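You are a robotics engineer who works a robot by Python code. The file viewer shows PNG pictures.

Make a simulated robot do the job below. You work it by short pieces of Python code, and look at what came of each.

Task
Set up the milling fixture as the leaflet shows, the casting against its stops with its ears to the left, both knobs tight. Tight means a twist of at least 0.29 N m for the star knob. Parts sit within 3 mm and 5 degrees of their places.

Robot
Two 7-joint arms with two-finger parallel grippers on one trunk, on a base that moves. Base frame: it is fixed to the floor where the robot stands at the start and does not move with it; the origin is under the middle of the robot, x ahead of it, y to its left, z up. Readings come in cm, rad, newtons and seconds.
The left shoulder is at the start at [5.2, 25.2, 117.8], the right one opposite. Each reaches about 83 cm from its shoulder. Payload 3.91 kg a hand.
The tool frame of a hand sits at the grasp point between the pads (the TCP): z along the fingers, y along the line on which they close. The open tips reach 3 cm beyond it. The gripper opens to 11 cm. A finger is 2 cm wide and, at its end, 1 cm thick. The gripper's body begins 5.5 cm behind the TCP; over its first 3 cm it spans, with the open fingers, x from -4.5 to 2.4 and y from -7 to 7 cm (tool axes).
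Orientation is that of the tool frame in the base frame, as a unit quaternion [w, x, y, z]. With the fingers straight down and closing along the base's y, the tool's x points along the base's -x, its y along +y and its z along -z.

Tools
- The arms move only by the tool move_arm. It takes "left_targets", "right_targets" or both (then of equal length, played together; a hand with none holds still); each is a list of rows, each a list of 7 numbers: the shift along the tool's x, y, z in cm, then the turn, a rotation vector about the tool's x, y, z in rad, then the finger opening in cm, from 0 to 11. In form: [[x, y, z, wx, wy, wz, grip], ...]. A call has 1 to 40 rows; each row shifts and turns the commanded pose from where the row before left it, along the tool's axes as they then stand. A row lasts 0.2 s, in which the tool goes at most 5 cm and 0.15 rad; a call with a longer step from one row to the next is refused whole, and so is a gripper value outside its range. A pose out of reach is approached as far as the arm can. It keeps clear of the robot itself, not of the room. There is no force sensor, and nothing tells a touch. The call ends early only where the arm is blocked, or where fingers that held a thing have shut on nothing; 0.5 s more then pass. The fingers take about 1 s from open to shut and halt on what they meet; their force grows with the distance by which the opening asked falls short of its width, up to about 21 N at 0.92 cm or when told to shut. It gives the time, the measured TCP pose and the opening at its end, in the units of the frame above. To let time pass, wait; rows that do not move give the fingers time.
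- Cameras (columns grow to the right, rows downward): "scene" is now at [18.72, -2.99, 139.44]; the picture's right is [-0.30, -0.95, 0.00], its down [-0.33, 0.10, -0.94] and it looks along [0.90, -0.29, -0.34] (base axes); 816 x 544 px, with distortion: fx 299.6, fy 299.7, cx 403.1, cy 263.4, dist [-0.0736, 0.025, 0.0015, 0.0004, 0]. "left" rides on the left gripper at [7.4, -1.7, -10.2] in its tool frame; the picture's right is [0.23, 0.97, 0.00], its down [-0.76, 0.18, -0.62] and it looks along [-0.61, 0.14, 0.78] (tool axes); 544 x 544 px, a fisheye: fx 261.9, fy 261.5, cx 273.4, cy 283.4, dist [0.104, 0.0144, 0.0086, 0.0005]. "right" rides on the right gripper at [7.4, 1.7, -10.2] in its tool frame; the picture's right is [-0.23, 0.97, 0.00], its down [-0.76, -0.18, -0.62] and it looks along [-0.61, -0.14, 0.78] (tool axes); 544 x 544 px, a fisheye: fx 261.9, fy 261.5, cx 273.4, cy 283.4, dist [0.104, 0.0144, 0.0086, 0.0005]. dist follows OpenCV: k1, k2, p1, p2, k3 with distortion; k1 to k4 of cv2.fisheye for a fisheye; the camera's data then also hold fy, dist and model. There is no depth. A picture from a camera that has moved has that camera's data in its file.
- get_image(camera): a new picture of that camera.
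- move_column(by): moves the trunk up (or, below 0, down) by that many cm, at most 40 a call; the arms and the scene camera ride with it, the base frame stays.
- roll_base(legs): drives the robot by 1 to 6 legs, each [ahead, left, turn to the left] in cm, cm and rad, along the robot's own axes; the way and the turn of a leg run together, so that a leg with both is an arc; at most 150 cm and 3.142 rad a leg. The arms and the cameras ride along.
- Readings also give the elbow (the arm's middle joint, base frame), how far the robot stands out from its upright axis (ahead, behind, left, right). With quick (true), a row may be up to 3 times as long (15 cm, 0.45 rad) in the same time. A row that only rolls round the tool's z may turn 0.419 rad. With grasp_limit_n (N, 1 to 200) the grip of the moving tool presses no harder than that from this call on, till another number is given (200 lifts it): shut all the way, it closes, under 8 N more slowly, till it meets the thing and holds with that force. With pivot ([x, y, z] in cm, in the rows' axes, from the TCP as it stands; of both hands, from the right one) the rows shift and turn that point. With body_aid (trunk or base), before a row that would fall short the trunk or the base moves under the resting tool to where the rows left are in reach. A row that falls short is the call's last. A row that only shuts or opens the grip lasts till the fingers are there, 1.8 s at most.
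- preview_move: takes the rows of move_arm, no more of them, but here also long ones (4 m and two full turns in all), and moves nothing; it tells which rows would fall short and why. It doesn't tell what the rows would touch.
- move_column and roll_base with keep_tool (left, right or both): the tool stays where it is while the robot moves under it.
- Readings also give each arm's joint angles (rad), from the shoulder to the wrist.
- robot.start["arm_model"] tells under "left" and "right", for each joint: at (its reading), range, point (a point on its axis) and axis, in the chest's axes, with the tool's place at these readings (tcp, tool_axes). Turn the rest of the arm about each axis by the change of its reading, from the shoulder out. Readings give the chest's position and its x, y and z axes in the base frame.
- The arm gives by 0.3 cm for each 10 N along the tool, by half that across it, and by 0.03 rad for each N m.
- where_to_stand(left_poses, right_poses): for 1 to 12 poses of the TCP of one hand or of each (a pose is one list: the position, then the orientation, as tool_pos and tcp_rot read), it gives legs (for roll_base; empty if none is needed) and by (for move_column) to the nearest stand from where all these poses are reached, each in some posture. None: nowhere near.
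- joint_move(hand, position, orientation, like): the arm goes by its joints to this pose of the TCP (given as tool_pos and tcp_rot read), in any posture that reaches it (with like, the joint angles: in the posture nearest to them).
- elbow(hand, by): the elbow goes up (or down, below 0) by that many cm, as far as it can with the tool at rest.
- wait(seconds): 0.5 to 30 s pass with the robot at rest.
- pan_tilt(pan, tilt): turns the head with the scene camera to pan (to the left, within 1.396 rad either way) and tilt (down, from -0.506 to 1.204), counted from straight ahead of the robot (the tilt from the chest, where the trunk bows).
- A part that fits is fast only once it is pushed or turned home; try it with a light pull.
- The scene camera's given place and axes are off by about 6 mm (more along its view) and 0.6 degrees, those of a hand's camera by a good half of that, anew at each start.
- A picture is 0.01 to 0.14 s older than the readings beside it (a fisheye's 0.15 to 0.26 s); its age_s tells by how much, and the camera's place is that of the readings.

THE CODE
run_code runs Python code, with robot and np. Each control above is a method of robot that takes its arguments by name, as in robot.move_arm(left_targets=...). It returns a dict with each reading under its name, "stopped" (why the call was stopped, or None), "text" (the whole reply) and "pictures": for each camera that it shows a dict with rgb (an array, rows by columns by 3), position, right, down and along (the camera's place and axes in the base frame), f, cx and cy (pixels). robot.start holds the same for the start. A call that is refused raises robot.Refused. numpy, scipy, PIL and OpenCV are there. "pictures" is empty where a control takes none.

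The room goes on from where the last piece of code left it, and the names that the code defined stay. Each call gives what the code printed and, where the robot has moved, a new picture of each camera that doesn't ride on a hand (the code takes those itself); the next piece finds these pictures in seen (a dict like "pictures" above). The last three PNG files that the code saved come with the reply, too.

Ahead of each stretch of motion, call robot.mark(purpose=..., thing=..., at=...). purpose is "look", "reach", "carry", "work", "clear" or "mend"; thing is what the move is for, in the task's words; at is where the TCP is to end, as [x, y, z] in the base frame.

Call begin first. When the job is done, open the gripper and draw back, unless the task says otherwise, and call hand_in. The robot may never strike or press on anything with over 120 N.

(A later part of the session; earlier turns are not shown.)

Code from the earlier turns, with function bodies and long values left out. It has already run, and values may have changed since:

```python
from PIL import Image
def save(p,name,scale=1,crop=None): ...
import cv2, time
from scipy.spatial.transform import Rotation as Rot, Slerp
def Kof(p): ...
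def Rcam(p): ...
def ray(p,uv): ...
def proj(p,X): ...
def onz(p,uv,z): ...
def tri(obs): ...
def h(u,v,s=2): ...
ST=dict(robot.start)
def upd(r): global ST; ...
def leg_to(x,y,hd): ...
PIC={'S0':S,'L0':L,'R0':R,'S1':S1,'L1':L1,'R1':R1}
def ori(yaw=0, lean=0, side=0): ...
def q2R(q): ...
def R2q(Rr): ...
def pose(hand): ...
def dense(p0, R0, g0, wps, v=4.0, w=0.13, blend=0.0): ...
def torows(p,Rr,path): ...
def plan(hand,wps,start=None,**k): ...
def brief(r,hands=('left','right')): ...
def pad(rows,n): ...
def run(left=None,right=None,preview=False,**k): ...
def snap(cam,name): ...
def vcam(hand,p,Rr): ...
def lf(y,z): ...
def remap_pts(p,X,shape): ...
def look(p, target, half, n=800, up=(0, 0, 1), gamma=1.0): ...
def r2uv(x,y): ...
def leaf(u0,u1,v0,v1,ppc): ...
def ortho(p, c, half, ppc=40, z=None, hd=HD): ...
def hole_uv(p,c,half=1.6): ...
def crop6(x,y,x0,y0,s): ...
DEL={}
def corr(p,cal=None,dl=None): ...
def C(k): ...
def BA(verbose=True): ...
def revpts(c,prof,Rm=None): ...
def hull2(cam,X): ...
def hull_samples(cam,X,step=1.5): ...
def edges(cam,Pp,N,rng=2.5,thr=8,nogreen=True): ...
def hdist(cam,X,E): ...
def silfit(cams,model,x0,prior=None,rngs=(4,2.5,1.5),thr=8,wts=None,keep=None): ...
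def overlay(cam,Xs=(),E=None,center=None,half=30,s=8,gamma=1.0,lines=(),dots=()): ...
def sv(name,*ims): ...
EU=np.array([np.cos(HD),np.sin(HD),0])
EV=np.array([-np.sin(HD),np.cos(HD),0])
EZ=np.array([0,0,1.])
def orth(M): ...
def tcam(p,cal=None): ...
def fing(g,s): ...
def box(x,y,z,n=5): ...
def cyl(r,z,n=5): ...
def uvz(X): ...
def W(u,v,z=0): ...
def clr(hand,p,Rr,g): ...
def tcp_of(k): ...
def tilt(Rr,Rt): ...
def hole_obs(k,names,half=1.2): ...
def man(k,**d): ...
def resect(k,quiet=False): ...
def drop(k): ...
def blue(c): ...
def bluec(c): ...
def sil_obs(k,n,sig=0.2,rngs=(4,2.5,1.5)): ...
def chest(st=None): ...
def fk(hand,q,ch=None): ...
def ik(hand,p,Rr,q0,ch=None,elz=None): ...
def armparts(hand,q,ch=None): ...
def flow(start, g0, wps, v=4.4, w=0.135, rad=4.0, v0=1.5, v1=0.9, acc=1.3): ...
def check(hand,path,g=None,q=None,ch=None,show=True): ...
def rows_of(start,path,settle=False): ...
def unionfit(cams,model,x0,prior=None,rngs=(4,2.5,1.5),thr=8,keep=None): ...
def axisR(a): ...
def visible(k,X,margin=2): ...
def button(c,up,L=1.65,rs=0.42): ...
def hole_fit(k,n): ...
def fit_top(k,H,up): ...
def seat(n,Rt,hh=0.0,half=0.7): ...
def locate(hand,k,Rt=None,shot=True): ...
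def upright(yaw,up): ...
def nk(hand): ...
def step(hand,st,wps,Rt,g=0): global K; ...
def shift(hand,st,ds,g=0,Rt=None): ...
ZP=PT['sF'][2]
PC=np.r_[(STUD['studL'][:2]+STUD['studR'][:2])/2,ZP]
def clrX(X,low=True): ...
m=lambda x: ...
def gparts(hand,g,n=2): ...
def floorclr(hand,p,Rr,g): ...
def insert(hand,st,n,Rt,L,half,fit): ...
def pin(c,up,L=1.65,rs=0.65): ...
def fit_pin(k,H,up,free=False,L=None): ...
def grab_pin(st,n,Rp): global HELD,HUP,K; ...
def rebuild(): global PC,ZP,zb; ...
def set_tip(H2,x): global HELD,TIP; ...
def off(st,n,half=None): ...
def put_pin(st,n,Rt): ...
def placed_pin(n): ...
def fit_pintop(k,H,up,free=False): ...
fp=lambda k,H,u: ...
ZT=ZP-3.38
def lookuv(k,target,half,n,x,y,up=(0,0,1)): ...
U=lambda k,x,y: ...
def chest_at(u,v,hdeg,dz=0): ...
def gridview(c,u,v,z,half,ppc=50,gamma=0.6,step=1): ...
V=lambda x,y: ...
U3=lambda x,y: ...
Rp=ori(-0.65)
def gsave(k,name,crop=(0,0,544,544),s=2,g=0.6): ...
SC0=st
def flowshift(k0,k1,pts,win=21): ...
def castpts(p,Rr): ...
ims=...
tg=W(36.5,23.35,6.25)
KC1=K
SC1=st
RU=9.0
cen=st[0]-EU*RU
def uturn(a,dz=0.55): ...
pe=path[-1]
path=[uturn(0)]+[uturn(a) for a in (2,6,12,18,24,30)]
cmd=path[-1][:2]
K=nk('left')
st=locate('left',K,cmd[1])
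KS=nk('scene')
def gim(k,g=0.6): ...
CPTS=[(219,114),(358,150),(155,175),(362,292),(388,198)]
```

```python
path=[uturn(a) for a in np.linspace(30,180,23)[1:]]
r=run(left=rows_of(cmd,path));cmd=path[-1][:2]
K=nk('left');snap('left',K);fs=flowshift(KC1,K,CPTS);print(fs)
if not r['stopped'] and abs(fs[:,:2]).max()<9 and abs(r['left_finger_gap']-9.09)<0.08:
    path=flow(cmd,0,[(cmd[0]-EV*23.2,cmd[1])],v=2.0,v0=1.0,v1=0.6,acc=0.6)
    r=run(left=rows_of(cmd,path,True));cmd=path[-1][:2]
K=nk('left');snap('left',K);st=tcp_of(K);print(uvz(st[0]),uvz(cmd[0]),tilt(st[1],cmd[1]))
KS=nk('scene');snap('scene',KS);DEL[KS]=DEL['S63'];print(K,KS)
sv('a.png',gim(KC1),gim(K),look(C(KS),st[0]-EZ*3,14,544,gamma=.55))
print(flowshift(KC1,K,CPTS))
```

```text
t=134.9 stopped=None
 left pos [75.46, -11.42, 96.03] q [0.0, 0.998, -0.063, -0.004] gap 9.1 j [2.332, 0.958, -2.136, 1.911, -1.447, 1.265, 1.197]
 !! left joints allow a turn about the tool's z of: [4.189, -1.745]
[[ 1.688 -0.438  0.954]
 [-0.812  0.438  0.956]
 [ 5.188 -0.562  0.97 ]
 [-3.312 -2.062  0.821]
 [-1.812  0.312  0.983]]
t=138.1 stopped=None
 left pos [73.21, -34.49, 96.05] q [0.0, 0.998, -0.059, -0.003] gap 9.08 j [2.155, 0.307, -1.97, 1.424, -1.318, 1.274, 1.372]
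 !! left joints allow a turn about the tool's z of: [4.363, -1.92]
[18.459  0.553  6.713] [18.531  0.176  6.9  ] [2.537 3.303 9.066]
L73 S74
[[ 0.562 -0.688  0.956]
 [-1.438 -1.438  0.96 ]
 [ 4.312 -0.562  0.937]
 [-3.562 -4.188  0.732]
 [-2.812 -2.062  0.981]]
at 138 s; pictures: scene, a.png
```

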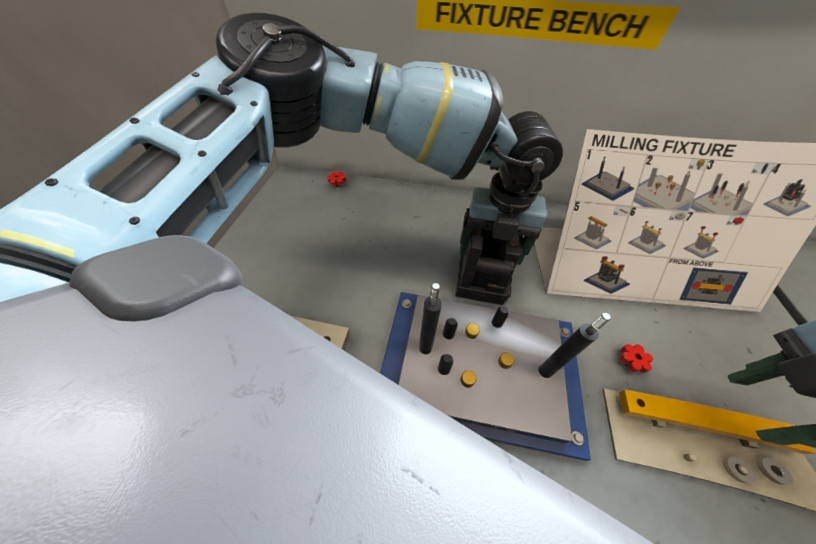

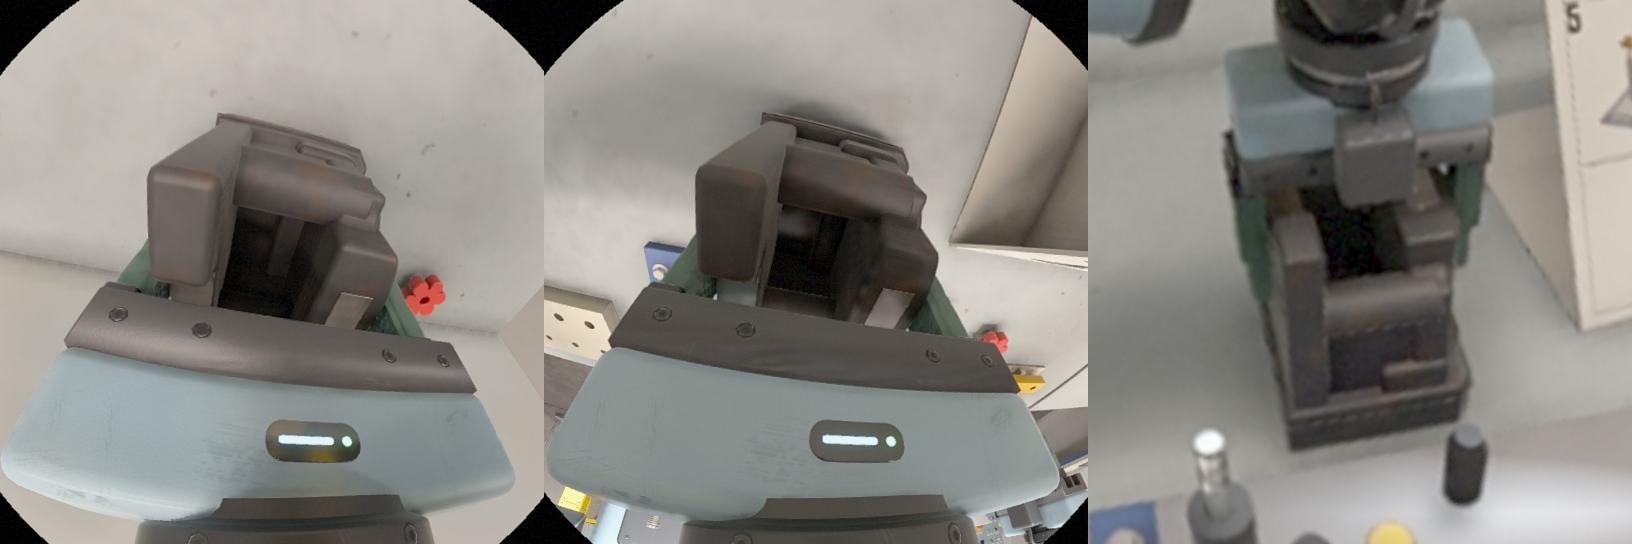

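```python
sv('b.png',gridview(C(K),18.5,0.5,9.15,7),gridview(C(K),18.5,0.5,0.1,7))
uc,vc=18.45,0.5;HB=ZT-ZP
def vgrip(hand,uc,vc,zb_,lean=27,a=1.45,ht=7.9,yaw=0):
    s=1 if hand=='left' else -1;Rr=ori((180 if s>0 else 0)+yaw,lean)
    return W(uc+s*a,vc,zb_+ht)-Rr.apply([0,0,3]),Rr
cp,cR=chest()
def inchest(X): 
    b=np.array(ST['robot x, y, heading']);d=np.array(X)-[b[0],b[1],0];return Rot.from_euler('z',-b[2]).apply(d)
ql=np.array(ST['left_joint angles']);qr=np.array([2.3,0.3,-1.9,2.0,-1.3,1.3,-2.0])
for seed in ([2.3,0.3,-1.9,2.0,-1.3,1.3,-2.0],[2.3,0.3,-1.9,2.0,1.8,-1.3,1.0]):
  qr=np.array(seed)
  for u_,z_ in ((uc,HB),(uc,6),(0,6),(0.3,1.4)):
    ql,e=ik('left',*vgrip('left',u_,vc,z_),ql);qr,e2=ik('right',*vgrip('right',u_,vc,z_),qr)
    P_=fk('right',qr)[2]
    print(u_,z_,ql,round(e,2),'%.1f'%clrX(np.vstack(armparts('left',ql))),'|',qr,round(e2,2),'%.1f'%clrX(np.vstack(armparts('right',qr))),'elbow',inchest(P_[3]),'wrist',inchest(P_[5]))
print(inchest(PIC[KS]['position']))
```

```text
18.45 -3.3799999999999955 [ 1.96   0.138 -1.803  0.751 -1.019  1.699  0.936] 0.0 12.8 | [ 2.18   0.039 -1.973  1.599 -1.84   1.024 -1.784] 0.0 4.1 elbow [ 37.673 -23.28  124.556] wrist [ 43.535   4.93  113.482]
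18.45 6 [ 2.1    0.141 -1.759  0.752 -0.963  1.835  0.988] 0.0 15.3 | [ 2.314  0.078 -1.847  1.6   -1.668  1.138 -1.9  ] 0.0 11.8 elbow [ 36.454 -24.434 129.223] wrist [ 43.535   4.929 122.862]
0 6 [ 2.188  0.372 -1.73   1.684 -0.889  1.462  1.577] 0.0 13.8 | [ 2.441  0.219 -1.78   2.289 -1.753  1.261 -1.354] 0.0 15.6 elbow [ 34.462 -29.094 133.193] wrist [ 26.14   -1.223 122.861]
0.3 1.4 [ 2.119  0.368 -1.779  1.685 -0.956  1.399  1.549] 0.0 11.0 | [ 2.355  0.181 -1.873  2.291 -1.902  1.242 -1.282] 0.0 11.6 elbow [ 35.861 -27.888 130.4  ] wrist [ 26.423  -1.123 118.261]
18.45 -3.3799999999999955 [ 1.966  0.136 -1.821  0.751 -1.002  1.693  0.932] 0.0 12.8 | [ 2.162  0.047 -1.952  1.6    1.285 -1.045  1.352] 0.0 3.9 elbow [ 37.783 -23.515 124.011] wrist [ 43.532   4.926 113.48 ]
18.45 6 [ 2.106  0.14  -1.778  0.752 -0.947  1.83   0.983] 0.0 15.4 | [ 2.296  0.083 -1.826  1.601  1.456 -1.158  1.24 ] 0.0 11.6 elbow [ 36.629 -24.587 128.709] wrist [ 43.532   4.926 122.859]
0 6 [ 2.203  0.37  -1.749  1.684 -0.876  1.45   1.567] 0.0 13.9 | [ 2.417  0.224 -1.762  2.289  1.38  -1.287  1.784] 0.0 15.3 elbow [ 34.771 -29.247 132.518] wrist [ 26.139  -1.227 122.86 ]
0.3 1.4 [ 2.134  0.365 -1.798  1.685 -0.942  1.387  1.541] 0.0 11.0 | [ 2.332  0.188 -1.856  2.292  1.232 -1.267  1.852] 0.0 11.4 elbow [ 36.096 -28.109 129.718] wrist [ 26.422  -1.127 118.26 ]
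[ 15.577   4.55  134.76 ]
at 138 s; pictures: b.png
```

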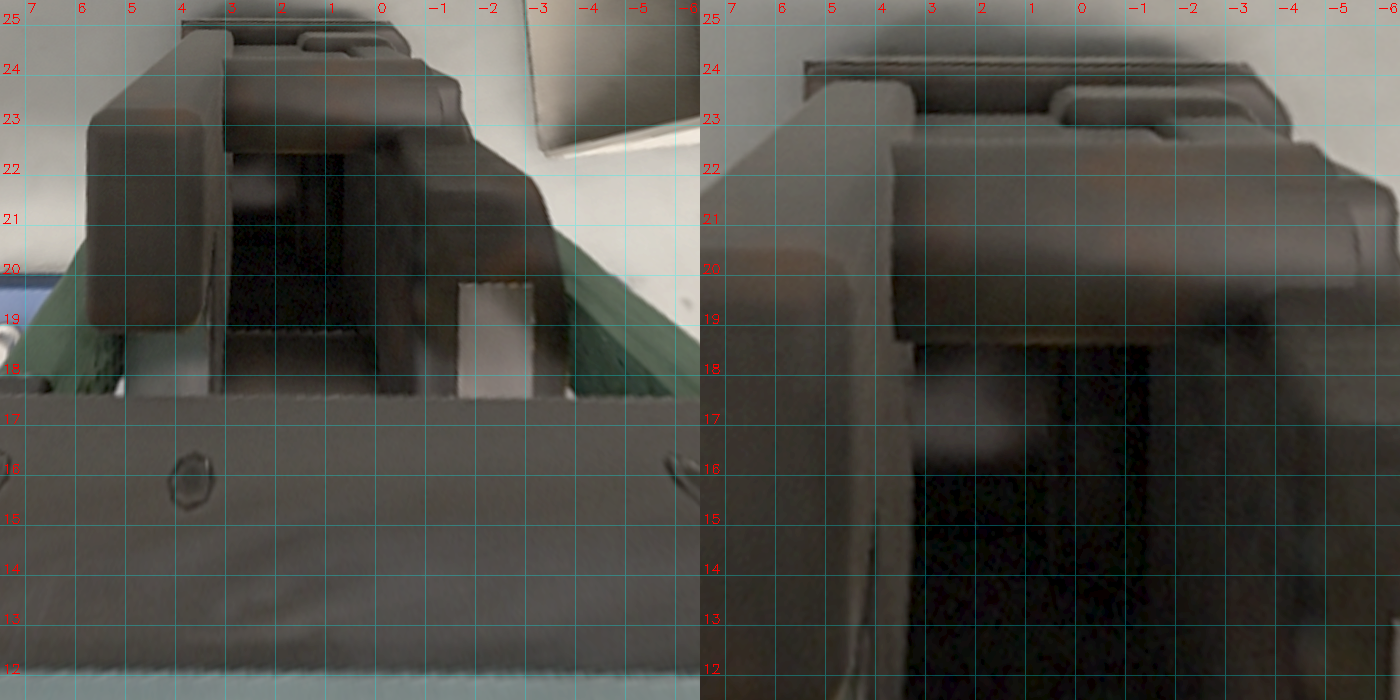

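```python
uc,vc=18.55,0.57
tl=vgrip('left',uc,vc,HB,yaw=-0.3)
cl=(st[0]+EZ*0.22,st[1])
lp=[(st[0],st[1],10.2),(st[0]+EZ*0.3,st[1],10.2)]+dense(st[0]+EZ*0.3,st[1],10.2,[(tl[0],tl[1],10.2)],w=0.1)
sr=pose('right')
rp=flow(sr,5.5,[(sr[0]+EZ*10-EU*2,ori(75),7),(W(-12,-33,29),ori(30,5),10.6)],v=4.2)
check('right',rp)
lrows,rrows=rows_of(cl,lp),rows_of(sr,rp)
r=run(lrows,rrows,preview=True)
if 'every row' in r['text']:
    robot.mark(purpose='reach',thing='casting',at=tl[0].tolist())
    r=run(lrows,rrows)
    K=nk('left');snap('left',K);st=tcp_of(K);print(K,uvz(st[0]),uvz(tl[0]),tilt(st[1],tl[1]))
    gsave(K,'l.png')
```

```text
n 11 hand [17.6 18.1 18.9 20.  21.  22.1 22.3 22.6 23.  23.2 23.4] 
 arm [21.1 22.5 24.9 27.1 28.9 30.5 32.1 33.8 35.  35.  35.1] 
 ikerr 0.00 q [ 0.101  2.043  0.678  2.088  2.149 -1.545 -0.103] elbow [  7.601 -72.025 133.807]
11 rows: every row is in reach
t=140.7 stopped=None
 left pos [75.89, -35.11, 96.71] q [-0.014, 0.971, -0.057, -0.233] gap 10.17 j [1.983, 0.126, -1.84, 0.731, -0.984, 1.703, 0.915]
 right pos [39.06, -64.66, 118.53] q [0.045, -0.202, 0.978, 0.008] gap 10.48 j [0.112, 2.054, 0.679, 2.079, 2.159, -1.545, -0.103]
 !! left joints allow a turn about the tool's z of: [3.84, -2.269]
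 !! right joints allow a turn about the tool's z of: [3.491, -2.967]
L75 [21.394  0.254  7.291] [21.362  0.563  7.193] [ 2.205 -1.907 -2.418]
at 141 s; pictures: scene, l.png
```

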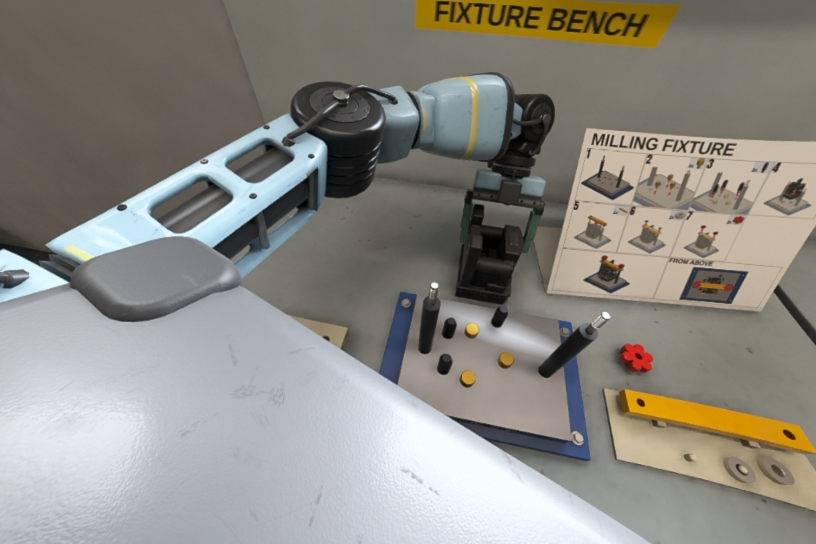

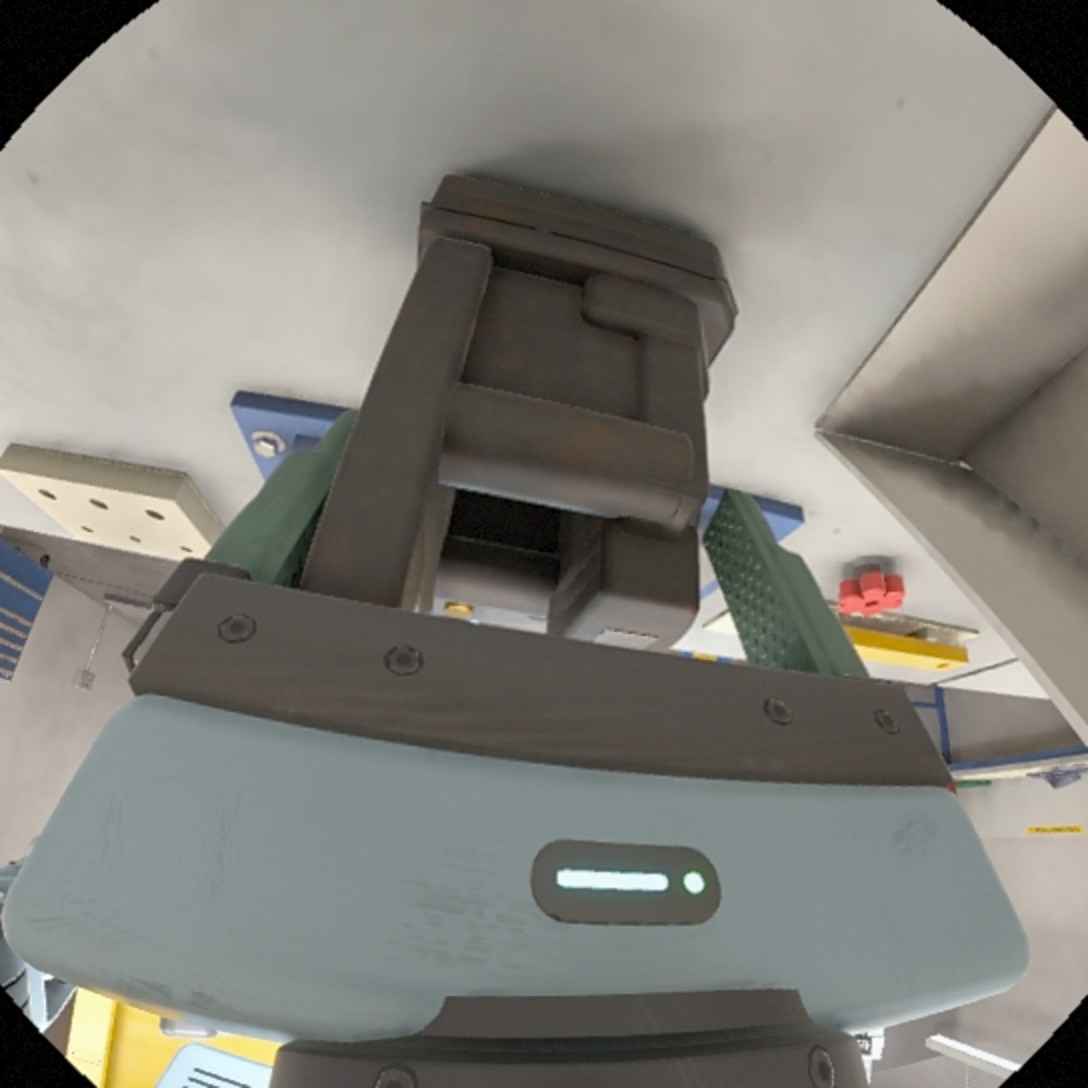

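```python
pj,Rj=W(-3,-20,28),ori(5,12)
qq,e=ik('right',pj,Rj,np.array([2.55,0.7,-1.9,2.0,1.8,-1.4,0.6]));print(qq,e,inchest(fk('right',qq)[2][3]),inchest(fk('right',qq)[2][5]))
tr=vgrip('right',uc,vc,HB,yaw=-0.3)
robot.mark(purpose='reach',thing='casting',at=tr[0].tolist())
try:
    r=upd(robot.joint_move(hand='right',position=pj.tolist(),orientation=R2q(Rj),like=qq.tolist()));brief(r);print(r['right_elbow'])
except robot.Refused as ex: print('refused',ex)
```

```text
[ 2.675  0.816 -1.823  2.085  1.977 -1.441  0.791] 3.8504960826587986e-05 [ 24.203 -47.129 133.787] [ 37.367 -19.292 135.942]
t=146.5 stopped=None
 left pos [75.9, -35.11, 96.71] q [-0.014, 0.971, -0.057, -0.233] gap 10.17 j [1.986, 0.127, -1.84, 0.735, -0.983, 1.703, 0.916]
 right pos [49.32, -52.54, 117.29] q [0.104, 0.012, 0.994, 0.002] gap 10.48 j [2.601, 0.829, -1.73, 2.084, 1.951, -1.492, 0.812]
[22.15, -72.37, 132.41]
at 146 s; pictures: scene
```

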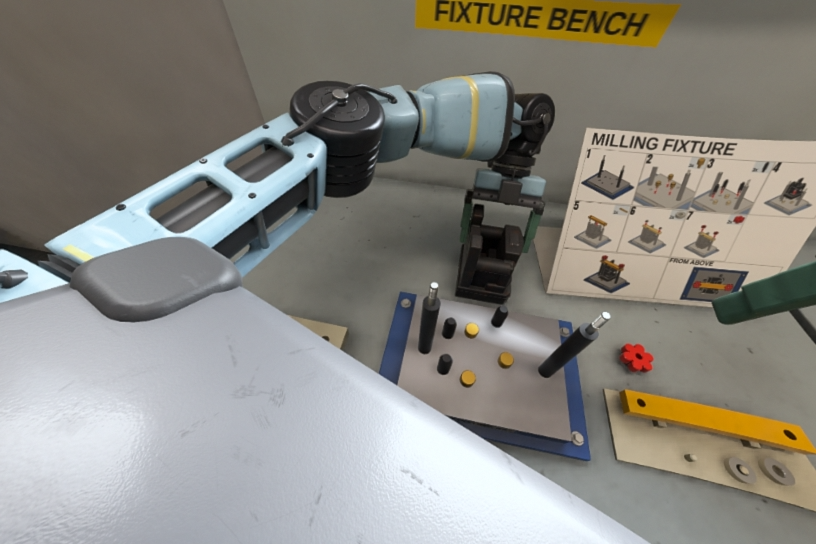

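```python
KR=nk('right');snap('right',KR);sr=tcp_of(KR);print(KR,uvz(sr[0]),uvz(pose('right')[0]))
axr=tr[1].apply([0,0,1])
rp=flow(sr,10.5,[(W(7,-3,25.5),ori(0,23),10.9),(tr[0]-axr*13,tr[1],10.9),(tr[0]-axr*8.5,tr[1],10.9)],v=4)
rp2=dense(rp[-1][0],tr[1],10.9,[(tr[0],tr[1],10.9,1.8)])
check('right',rp+rp2)
run(right=rows_of(sr,rp+rp2),preview=True)
mv=[np.array(d,float) for d in ([0,0,4],[0,0,9.5],[-6,0,9.5],[-12,0,9.5],[-18.5,0,9.5],[-18.5,0,4.8])]
mvw=[EU*d[0]+EV*d[1]+EZ*d[2] for d in mv]
rr=rows_of(sr,rp+rp2+[(tr[0]+d,tr[1],9.1) for d in mvw]);ll=rows_of(st,[(st[0],st[1],10.2)]*len(rp+rp2)+[(st[0]+d,st[1],9.1) for d in mvw])
run(ll,rr,preview=True)
```

```text
R76 [ -2.938 -20.044  28.02 ] [ -3.096 -19.958  27.931]
n 16 hand [7.7 6.6 6.  7.2 7.3 7.5 8.1 8.  6.7 5.7 5.4 5.  4.9 4.8 4.5 4.7] 
 arm [27.  25.8 24.4 23.2 22.4 20.8 18.5 15.6 13.1 11.5 10.8  9.4  8.1  6.8  5.5  4.3] 
 ikerr 0.00 q [ 2.212  0.021 -1.997  1.59   1.331 -1.004  1.365] elbow [ 44.05  -55.707 125.052]
16 rows: every row is in reach
22 rows: every row is in reach
at 146 s; pictures: scene
```

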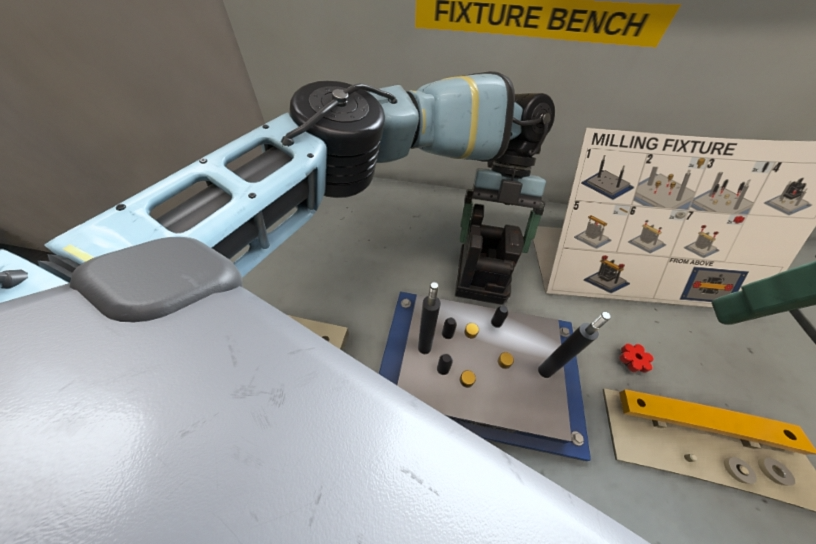

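```python
r=run(right=rows_of(sr,rp,True));print(r['right_elbow'])
KR=nk('right');sr=locate('right',KR,tr[1]);print(uvz(rp[-1][0]))
gsave(KR,'r.png');gsave('R76','r0.png',g=1)
K=nk('left');snap('left',K);st=tcp_of(K);print(K,KR,uvz(st[0]))
sv('b.png',gridview(C(KR),18.5,0.5,9.15,7),gridview(C(KR),18.5,0.5,0.1,7))
```

```text
t=149.2 stopped=None
 right pos [66.44, -33.79, 103.82] q [0.234, 0.057, 0.97, -0.017] gap 10.77 j [2.384, 0.086, -1.927, 1.765, 1.449, -1.082, 1.407]
 !! right joints allow a turn about the tool's z of: [1.571, -4.363]
[41.57, -56.82, 130.6]
R77 del [-0.018 -0.029  0.003] [-0.33   0.187 -0.156] res {'bhB': 0.01}
 tcp [ 66.424 -33.88  103.764] uvz [11.816  0.497 14.405] tilt [-8.117 -0.332 -0.944]
[11.879  0.597 14.767]
L78 R77 [21.395  0.253  7.299]
at 149 s; pictures: scene, r.png, r0.png, b.png
```

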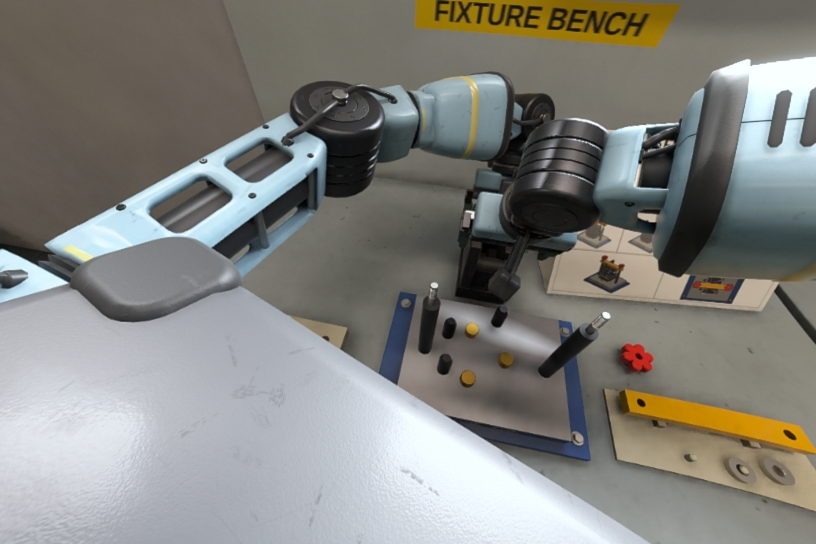

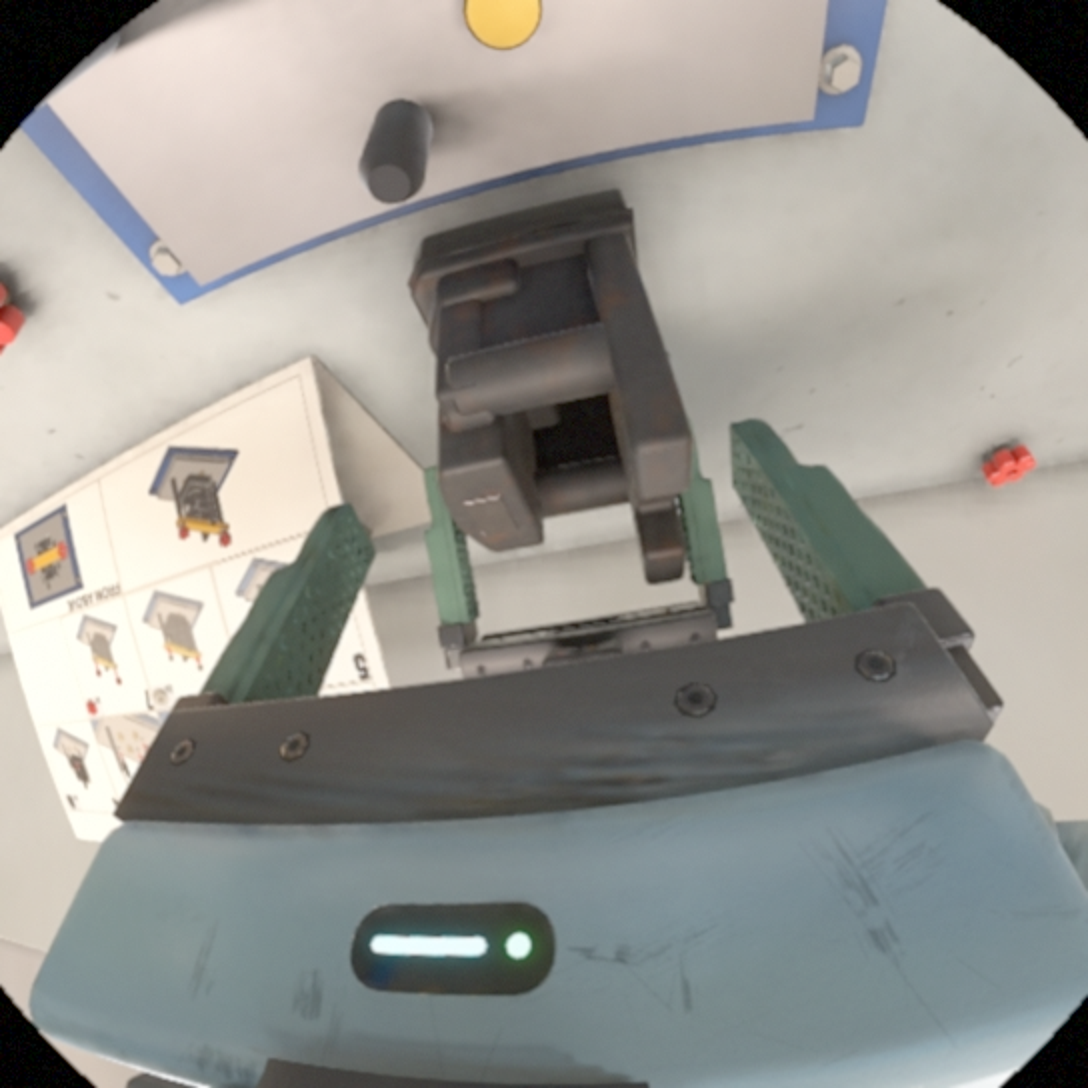

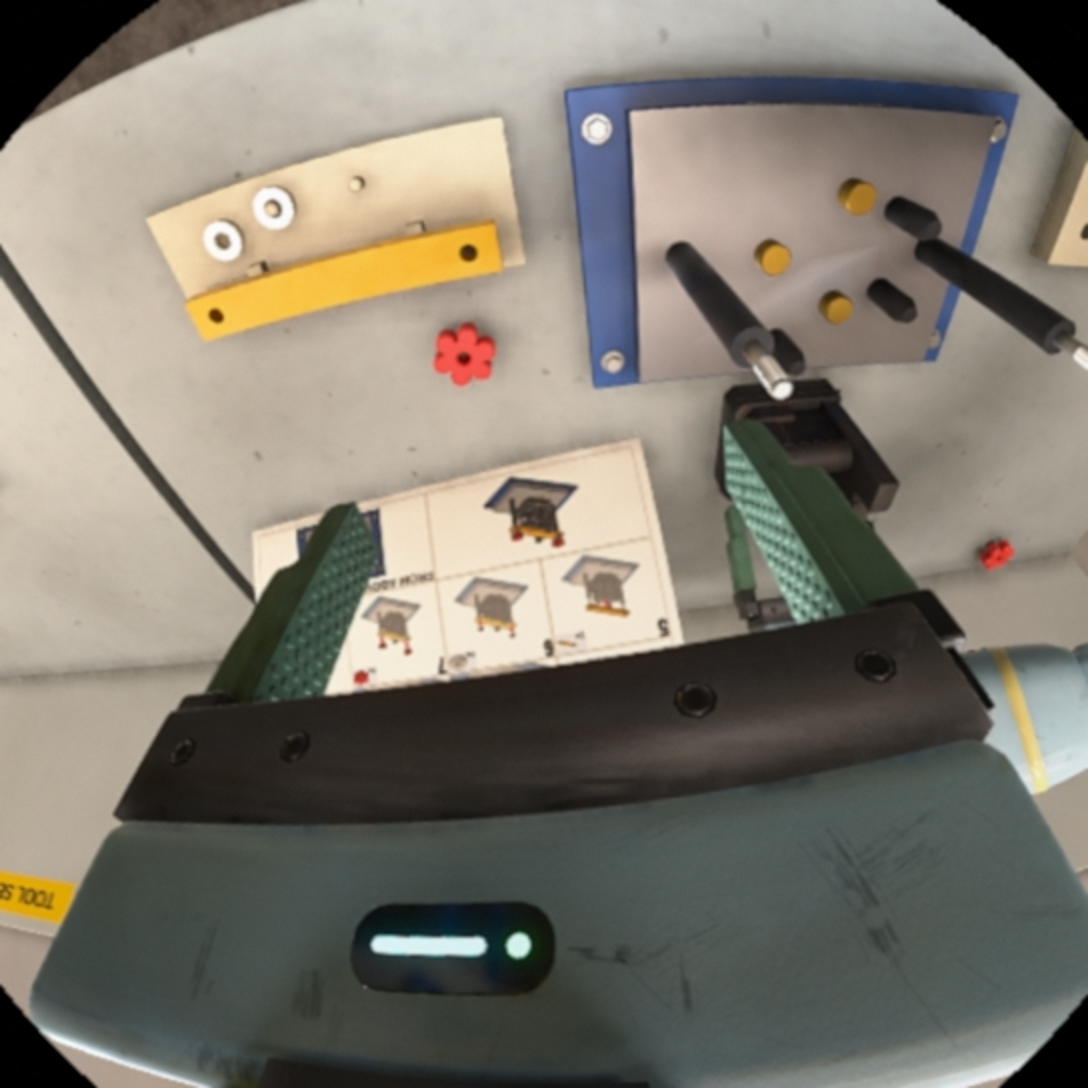

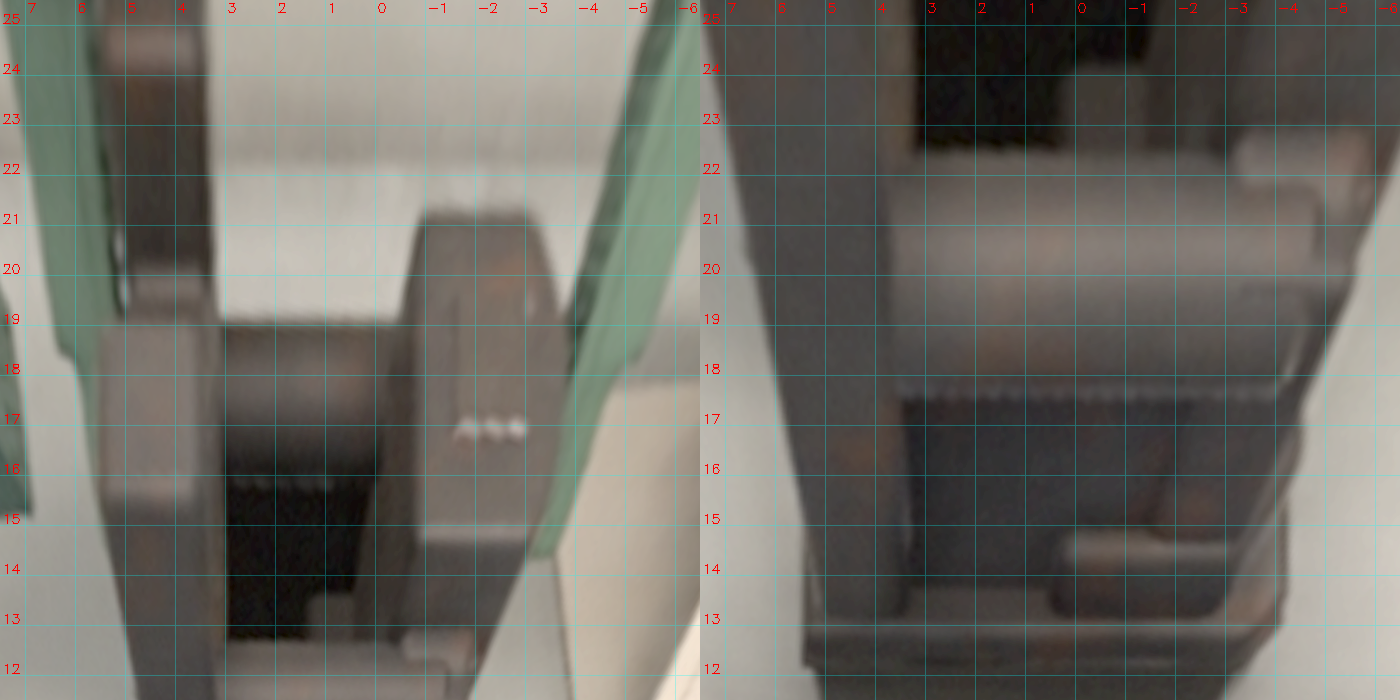

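```python
tr=vgrip('right',18.5,0.62,HB,yaw=-0.3)
rp=flow(sr,10.9,[(tr[0]+EZ*0.05,tr[1],10.2)],v=2,v0=1.2,v1=0.6,acc=0.7)
rp=[(p,R_,10.9 if i<len(rp)-2 else 10.2) for i,(p,R_,g) in enumerate(rp)]
rrows=rows_of(sr,rp,True);lrows=rows_of(st,[(st[0]+EV*0.25,st[1],10.2)])
r=run(lrows,rrows)
KR=nk('right');sr=locate('right',KR,tr[1]);K=nk('left');snap('left',K);st=tcp_of(K);print(K,KR,uvz(st[0]),uvz(tr[0]))
if not r['stopped']:
    r=run([[0,0,0,0,0,0,0]]*2,[[0,0,0,0,0,0,0]]*2)
    KR=nk('right');sr=locate('right',KR,tr[1]);K=nk('left');snap('left',K);st=tcp_of(K);print(K,KR,uvz(st[0]))
KL2,KR2,SL2,SR2=K,KR,st,sr;ST2=dict(ST)
sv('a.png',gim(K),gim(KR))
```

```text
t=150.9 stopped=None
 left pos [76.0, -34.96, 96.84] q [-0.014, 0.971, -0.057, -0.233] gap 10.17 j [1.991, 0.136, -1.838, 0.749, -0.983, 1.703, 0.92]
 right pos [70.35, -34.15, 96.94] q [0.232, 0.058, 0.971, -0.014] gap 10.2 j [2.241, 0.012, -2.011, 1.592, 1.36, -0.991, 1.367]
 !! left joints allow a turn about the tool's z of: [3.84, -2.269]
 !! right joints allow a turn about the tool's z of: [2.443, -4.363]
R79 del [-0.062  0.097 -0.046] [ 0.714  0.444 -0.085] res {'bhB': 0.01}
 tcp [ 70.31  -34.16   96.937] uvz [15.709  0.653  7.578] tilt [ 0.955  1.437 -0.757]
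L80 R79 [21.481  0.496  7.464] [15.688  0.627  7.193]
t=151.9 stopped=None
 left pos [75.97, -34.74, 96.78] q [-0.015, 0.971, -0.058, -0.232] gap 9.1 j [1.991, 0.143, -1.838, 0.757, -0.984, 1.698, 0.923]
 right pos [70.34, -34.11, 96.93] q [0.232, 0.058, 0.971, -0.013] gap 9.09 j [2.241, 0.014, -2.011, 1.593, 1.358, -0.991, 1.368]
 !! left joints allow a turn about the tool's z of: [3.84, -2.269]
 !! right joints allow a turn about the tool's z of: [2.443, -4.363]
R81 del [-0.072  0.035 -0.025] [ 0.312  0.482 -0.159] res {'bhB': 0.01}
 tcp [ 70.291 -34.175  96.947] uvz [15.691  0.636  7.588] tilt [ 0.938  1.571 -0.166]
L82 R81 [21.419  0.553  7.398]
at 152 s; pictures: scene, a.png
```

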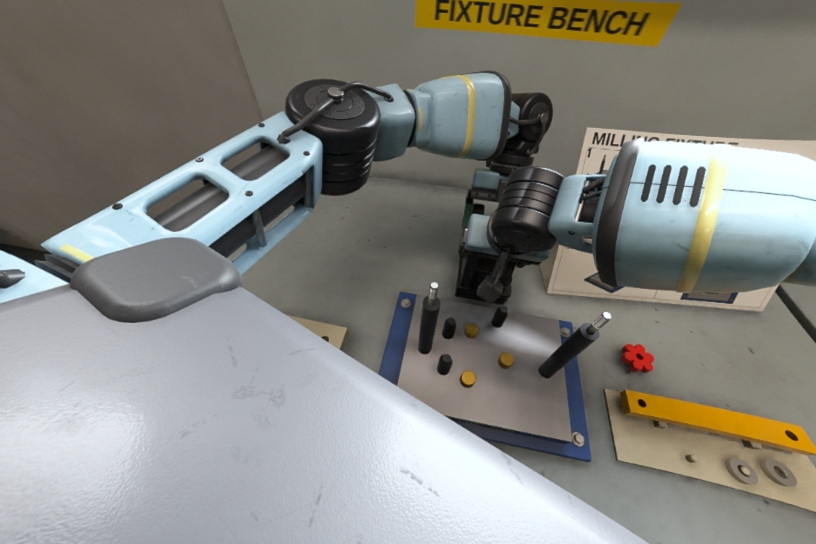

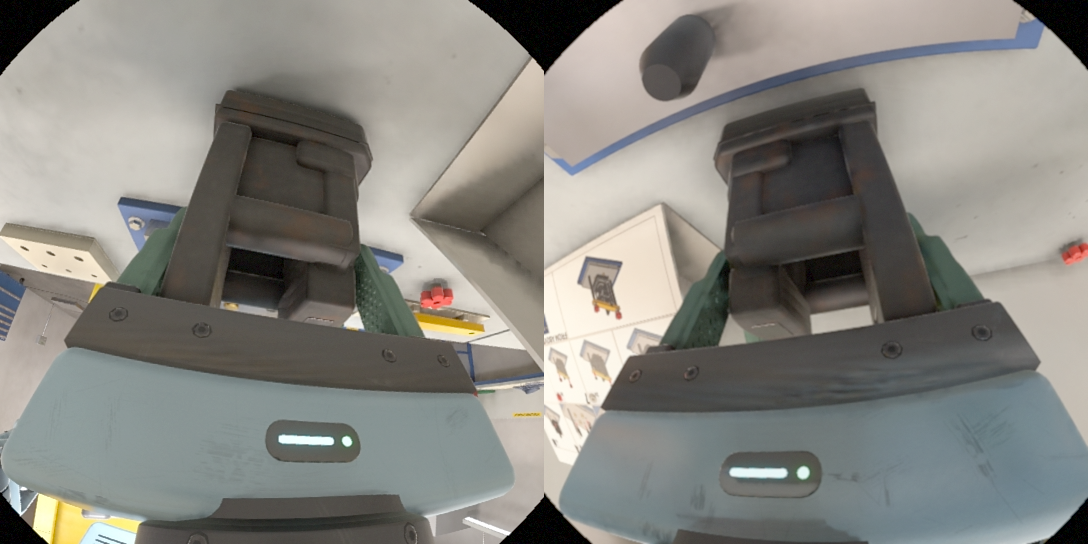

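```python
TOT=np.zeros(3)
def both(wps,g=0,settle=True,preview=False,**k):
    # wps: absolute (u,v,z) offsets of the commanded poses from where the hands gripped
    global TOT
    I=Rot.identity();path=flow((TOT,I),g,[(np.array(w_,float),I) for w_ in wps],**k)
    Wd=lambda d:EU*d[0]+EV*d[1]+EZ*d[2]
    ll=rows_of((Wd(TOT),SL2[1]),[(Wd(p),SL2[1],g) for p,_,_ in path],settle);rr=rows_of((Wd(TOT),SR2[1]),[(Wd(p),SR2[1],g) for p,_,_ in path],settle)
    r=run(ll,rr,preview=preview)
    if not preview: TOT=np.array(wps[-1],float)
    return r
LP2=[(226,92),(360,127),(350,250),(300,150),(340,320)];RP2=[(320,91),(180,126),(190,245),(245,148),(205,328)]
def state2():
    global K,KR,st,sr
    K=nk('left');snap('left',K);st=tcp_of(K);KR=nk('right');snap('right',KR);sr=tcp_of(KR)
    print(K,KR,'cmd',TOT,'\n left',uvz(st[0])-uvz(SL2[0]),uvz(ST['left_tool_pos'])-uvz(ST2['left_tool_pos']),tilt(st[1],SL2[1]),'\n right',uvz(sr[0])-uvz(SR2[0]),uvz(ST['right_tool_pos'])-uvz(ST2['right_tool_pos']),tilt(sr[1],SR2[1]))
    a,b=flowshift(KL2,K,LP2),flowshift(KR2,KR,RP2);print(np.round(np.c_[a,b],2));return a,b
robot.mark(purpose='carry',thing='casting',at=W(3.1,0.2,12.2).tolist())
both([[0,0,1.6]],v=0.4,v0=0.4,v1=0.4)
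state2()
upd(robot.wait(seconds=1.0));state2()
sv('a.png',gim(K),gim(KR))
```

```text
t=153.6 stopped=None
 left pos [76.09, -34.96, 97.66] q [-0.014, 0.971, -0.057, -0.233] gap 9.09 j [2.007, 0.145, -1.831, 0.763, -0.979, 1.712, 0.932]
 right pos [70.53, -34.28, 97.96] q [0.231, 0.057, 0.971, -0.014] gap 9.08 j [2.255, 0.021, -1.991, 1.595, 1.379, -1.009, 1.349]
 !! left joints allow a turn about the tool's z of: [4.014, -2.269]
 !! right joints allow a turn about the tool's z of: [1.745, -4.363]
L83 R84 cmd [0.  0.  1.6] 
 left [ 0.183 -0.064  1.009] [ 0.144 -0.205  0.88 ] [ 1.572  0.844 -0.599] 
 right [ 0.229 -0.172  1.066] [ 0.208 -0.148  1.03 ] [-2.848  3.432 -1.384]
[[  2.81  -5.94   1.    -3.31  -7.81   0.99]
 [ -1.44  -6.81   1.     1.69  -7.81   1.  ]
 [ -1.44 -12.31   0.75   3.94   5.56   0.73]
 [  0.44  -8.56   0.98  -0.44 -10.44   0.89]
 [ -5.44  -6.44   0.86   1.31   2.69   0.76]]
L85 R86 cmd [0.  0.  1.6] 
 left [ 0.222 -0.065  1.042] [ 0.126 -0.227  1.01 ] [ 0.848 -0.68  -2.226] 
 right [ 0.238 -0.171  1.1  ] [ 0.218 -0.147  1.07 ] [-2.857  3.064 -2.226]
[[  3.56  -7.19   0.99  -3.56  -8.56   0.99]
 [ -1.56  -7.81   1.     1.81  -8.56   1.  ]
 [ -0.81 -12.31   0.55   4.56   4.69   0.72]
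 [  0.69 -10.19   0.97  -0.56 -11.06   0.89]
 [ -5.31  -7.31   0.81   2.31 -12.31   0.74]]
at 155 s; pictures: scene, a.png
```

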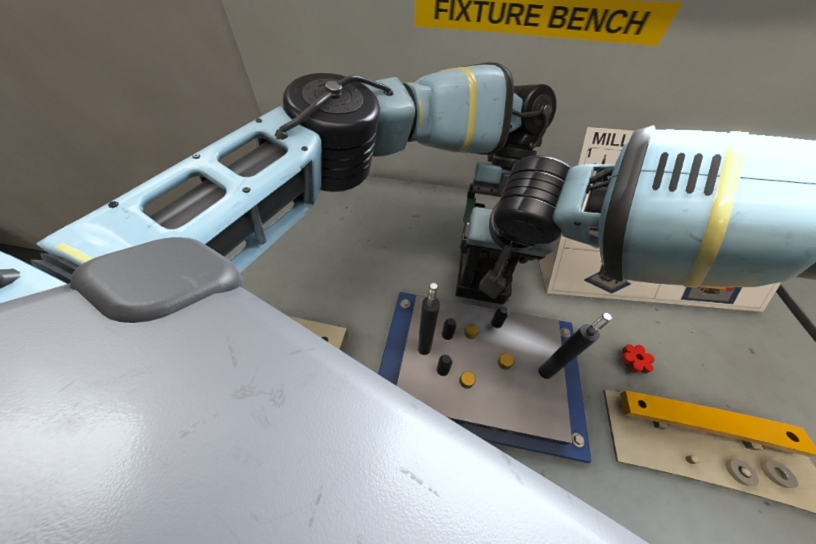

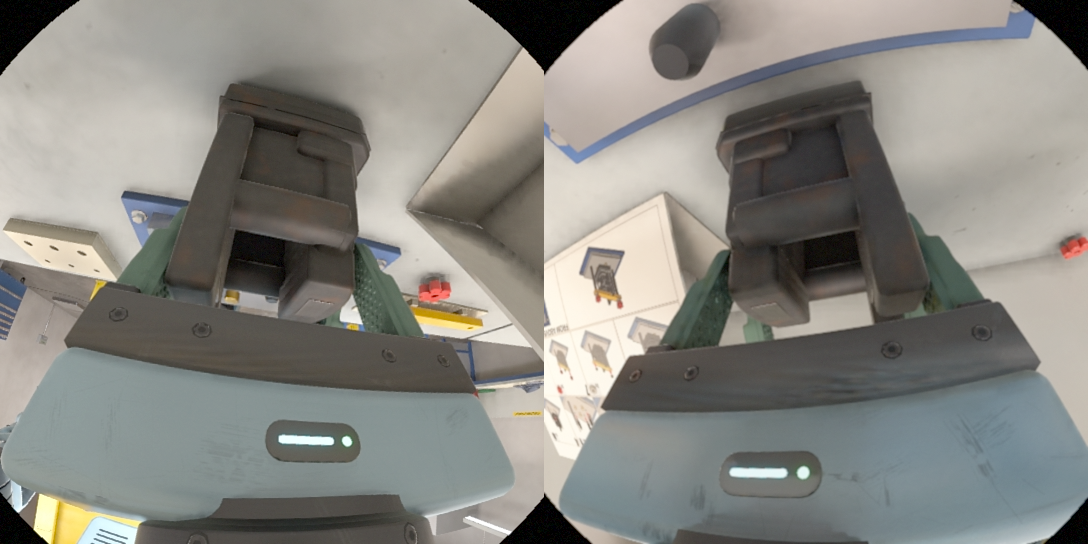

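```python
def sideview(c,u,v,z,half,ppc=50,gamma=0.5):
    n=int(2*half*ppc);us=u-half+(np.arange(n)+.5)/ppc;zs=z+half-(np.arange(n)+.5)/ppc;Uu,Zz=np.meshgrid(us,zs)
    X=PC+Uu.reshape(-1,1)*EU+v*EV+Zz.reshape(-1,1)*EZ
    im=np.ascontiguousarray((255*(remap_pts(c,X,Uu.shape)/255.)**gamma).astype(np.uint8));o=im.copy()
    for t in np.arange(np.ceil(-half),half):
        x=int((t+half)*ppc);cv2.line(o,(x,0),(x,n),(0,255,255),1);cv2.line(o,(0,x),(n,x),(0,255,255),1)
    return (0.75*im+0.25*o).astype(np.uint8)
views=[('L62',36.67,-1,22.7),('L62',36.67,1,22.7),('L64',36.64,-1,22.7),('L73',18.55,1,1.0),('L82',18.55,1,1.0),('L85',18.55,1,1.0),('R77',18.55,-1,1.0),('R77',18.55,1,1.0),('R81',18.55,-1,1.0),('L57',36.67,-1,23.6),('L60',36.67,-1,22.7),('S74',18.55,-1,1.0)]
# brightness profile across each rail as a function of viewing angle in the u-z plane
import matplotlib
matplotlib.use('Agg')
```

```text
Traceback (most recent call last):
  File "code82", line 11, in <module>
    import matplotlib
ModuleNotFoundError: No module named 'matplotlib'
at 155 s; pictures: none, as the robot has not moved
```

```python
ims=[];VW=[]
for k,u0,s,v0 in views:
    c=C(k);cam=uvz(c['position']);ctr=np.array([u0+s*4.0,HB+9.3]);d=ctr-cam[[0,2]];D=np.linalg.norm(d);d/=D
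    nrm=np.array([-d[1],d[0]]);nrm*=1 if nrm[1]>0 else -1
    ts=2.5-(np.arange(400)+.5)/80;vs=v0+1.6-(np.arange(256)+.5)/80;Vv,Tt=np.meshgrid(vs,ts)
    X=PC+(ctr[0]+Tt.reshape(-1,1)*nrm[0])*EU+Vv.reshape(-1,1)*EV+(ctr[1]+Tt.reshape(-1,1)*nrm[1])*EZ
    im=np.ascontiguousarray(np.clip(330*(remap_pts(c,X,Tt.shape)/255.)**0.6,0,255).astype(np.uint8))
    for t in np.arange(-2,2.1,0.5):
        y=int((2.5-t)*80);cv2.line(im,(0,y),(14,y),(0,255,255),1);cv2.putText(im,'%g'%t,(16,y+4),0,0.35,(0,255,255),1)
    cv2.putText(im,'%s %d'%(k,s),(150,14),0,0.5,(255,0,0),1);ims.append(im);VW.append((cam[[0,2]],ctr,nrm,u0,s))
    print(k,s,'cam a,h',round(s*(cam[0]-u0),1),round(cam[2]-HB,1))
Image.fromarray(np.vstack([np.hstack(ims[:6]),np.hstack(ims[6:])])).save('a.png')
```

```text
L62 -1 cam a,h 7.4 30.2
L62 1 cam a,h -7.4 30.2
L64 -1 cam a,h 7.4 21.4
L73 1 cam a,h 7.3 20.6
L82 1 cam a,h 14.1 16.9
L85 1 cam a,h 14.4 17.9
R77 -1 cam a,h 17.6 23.4
R77 1 cam a,h -17.6 23.4
R81 -1 cam a,h 13.7 16.6
L57 -1 cam a,h 37.2 18.6
L60 -1 cam a,h 30.3 35.0
S74 -1 cam a,h 38.3 49.3
at 155 s; pictures: a.png
```

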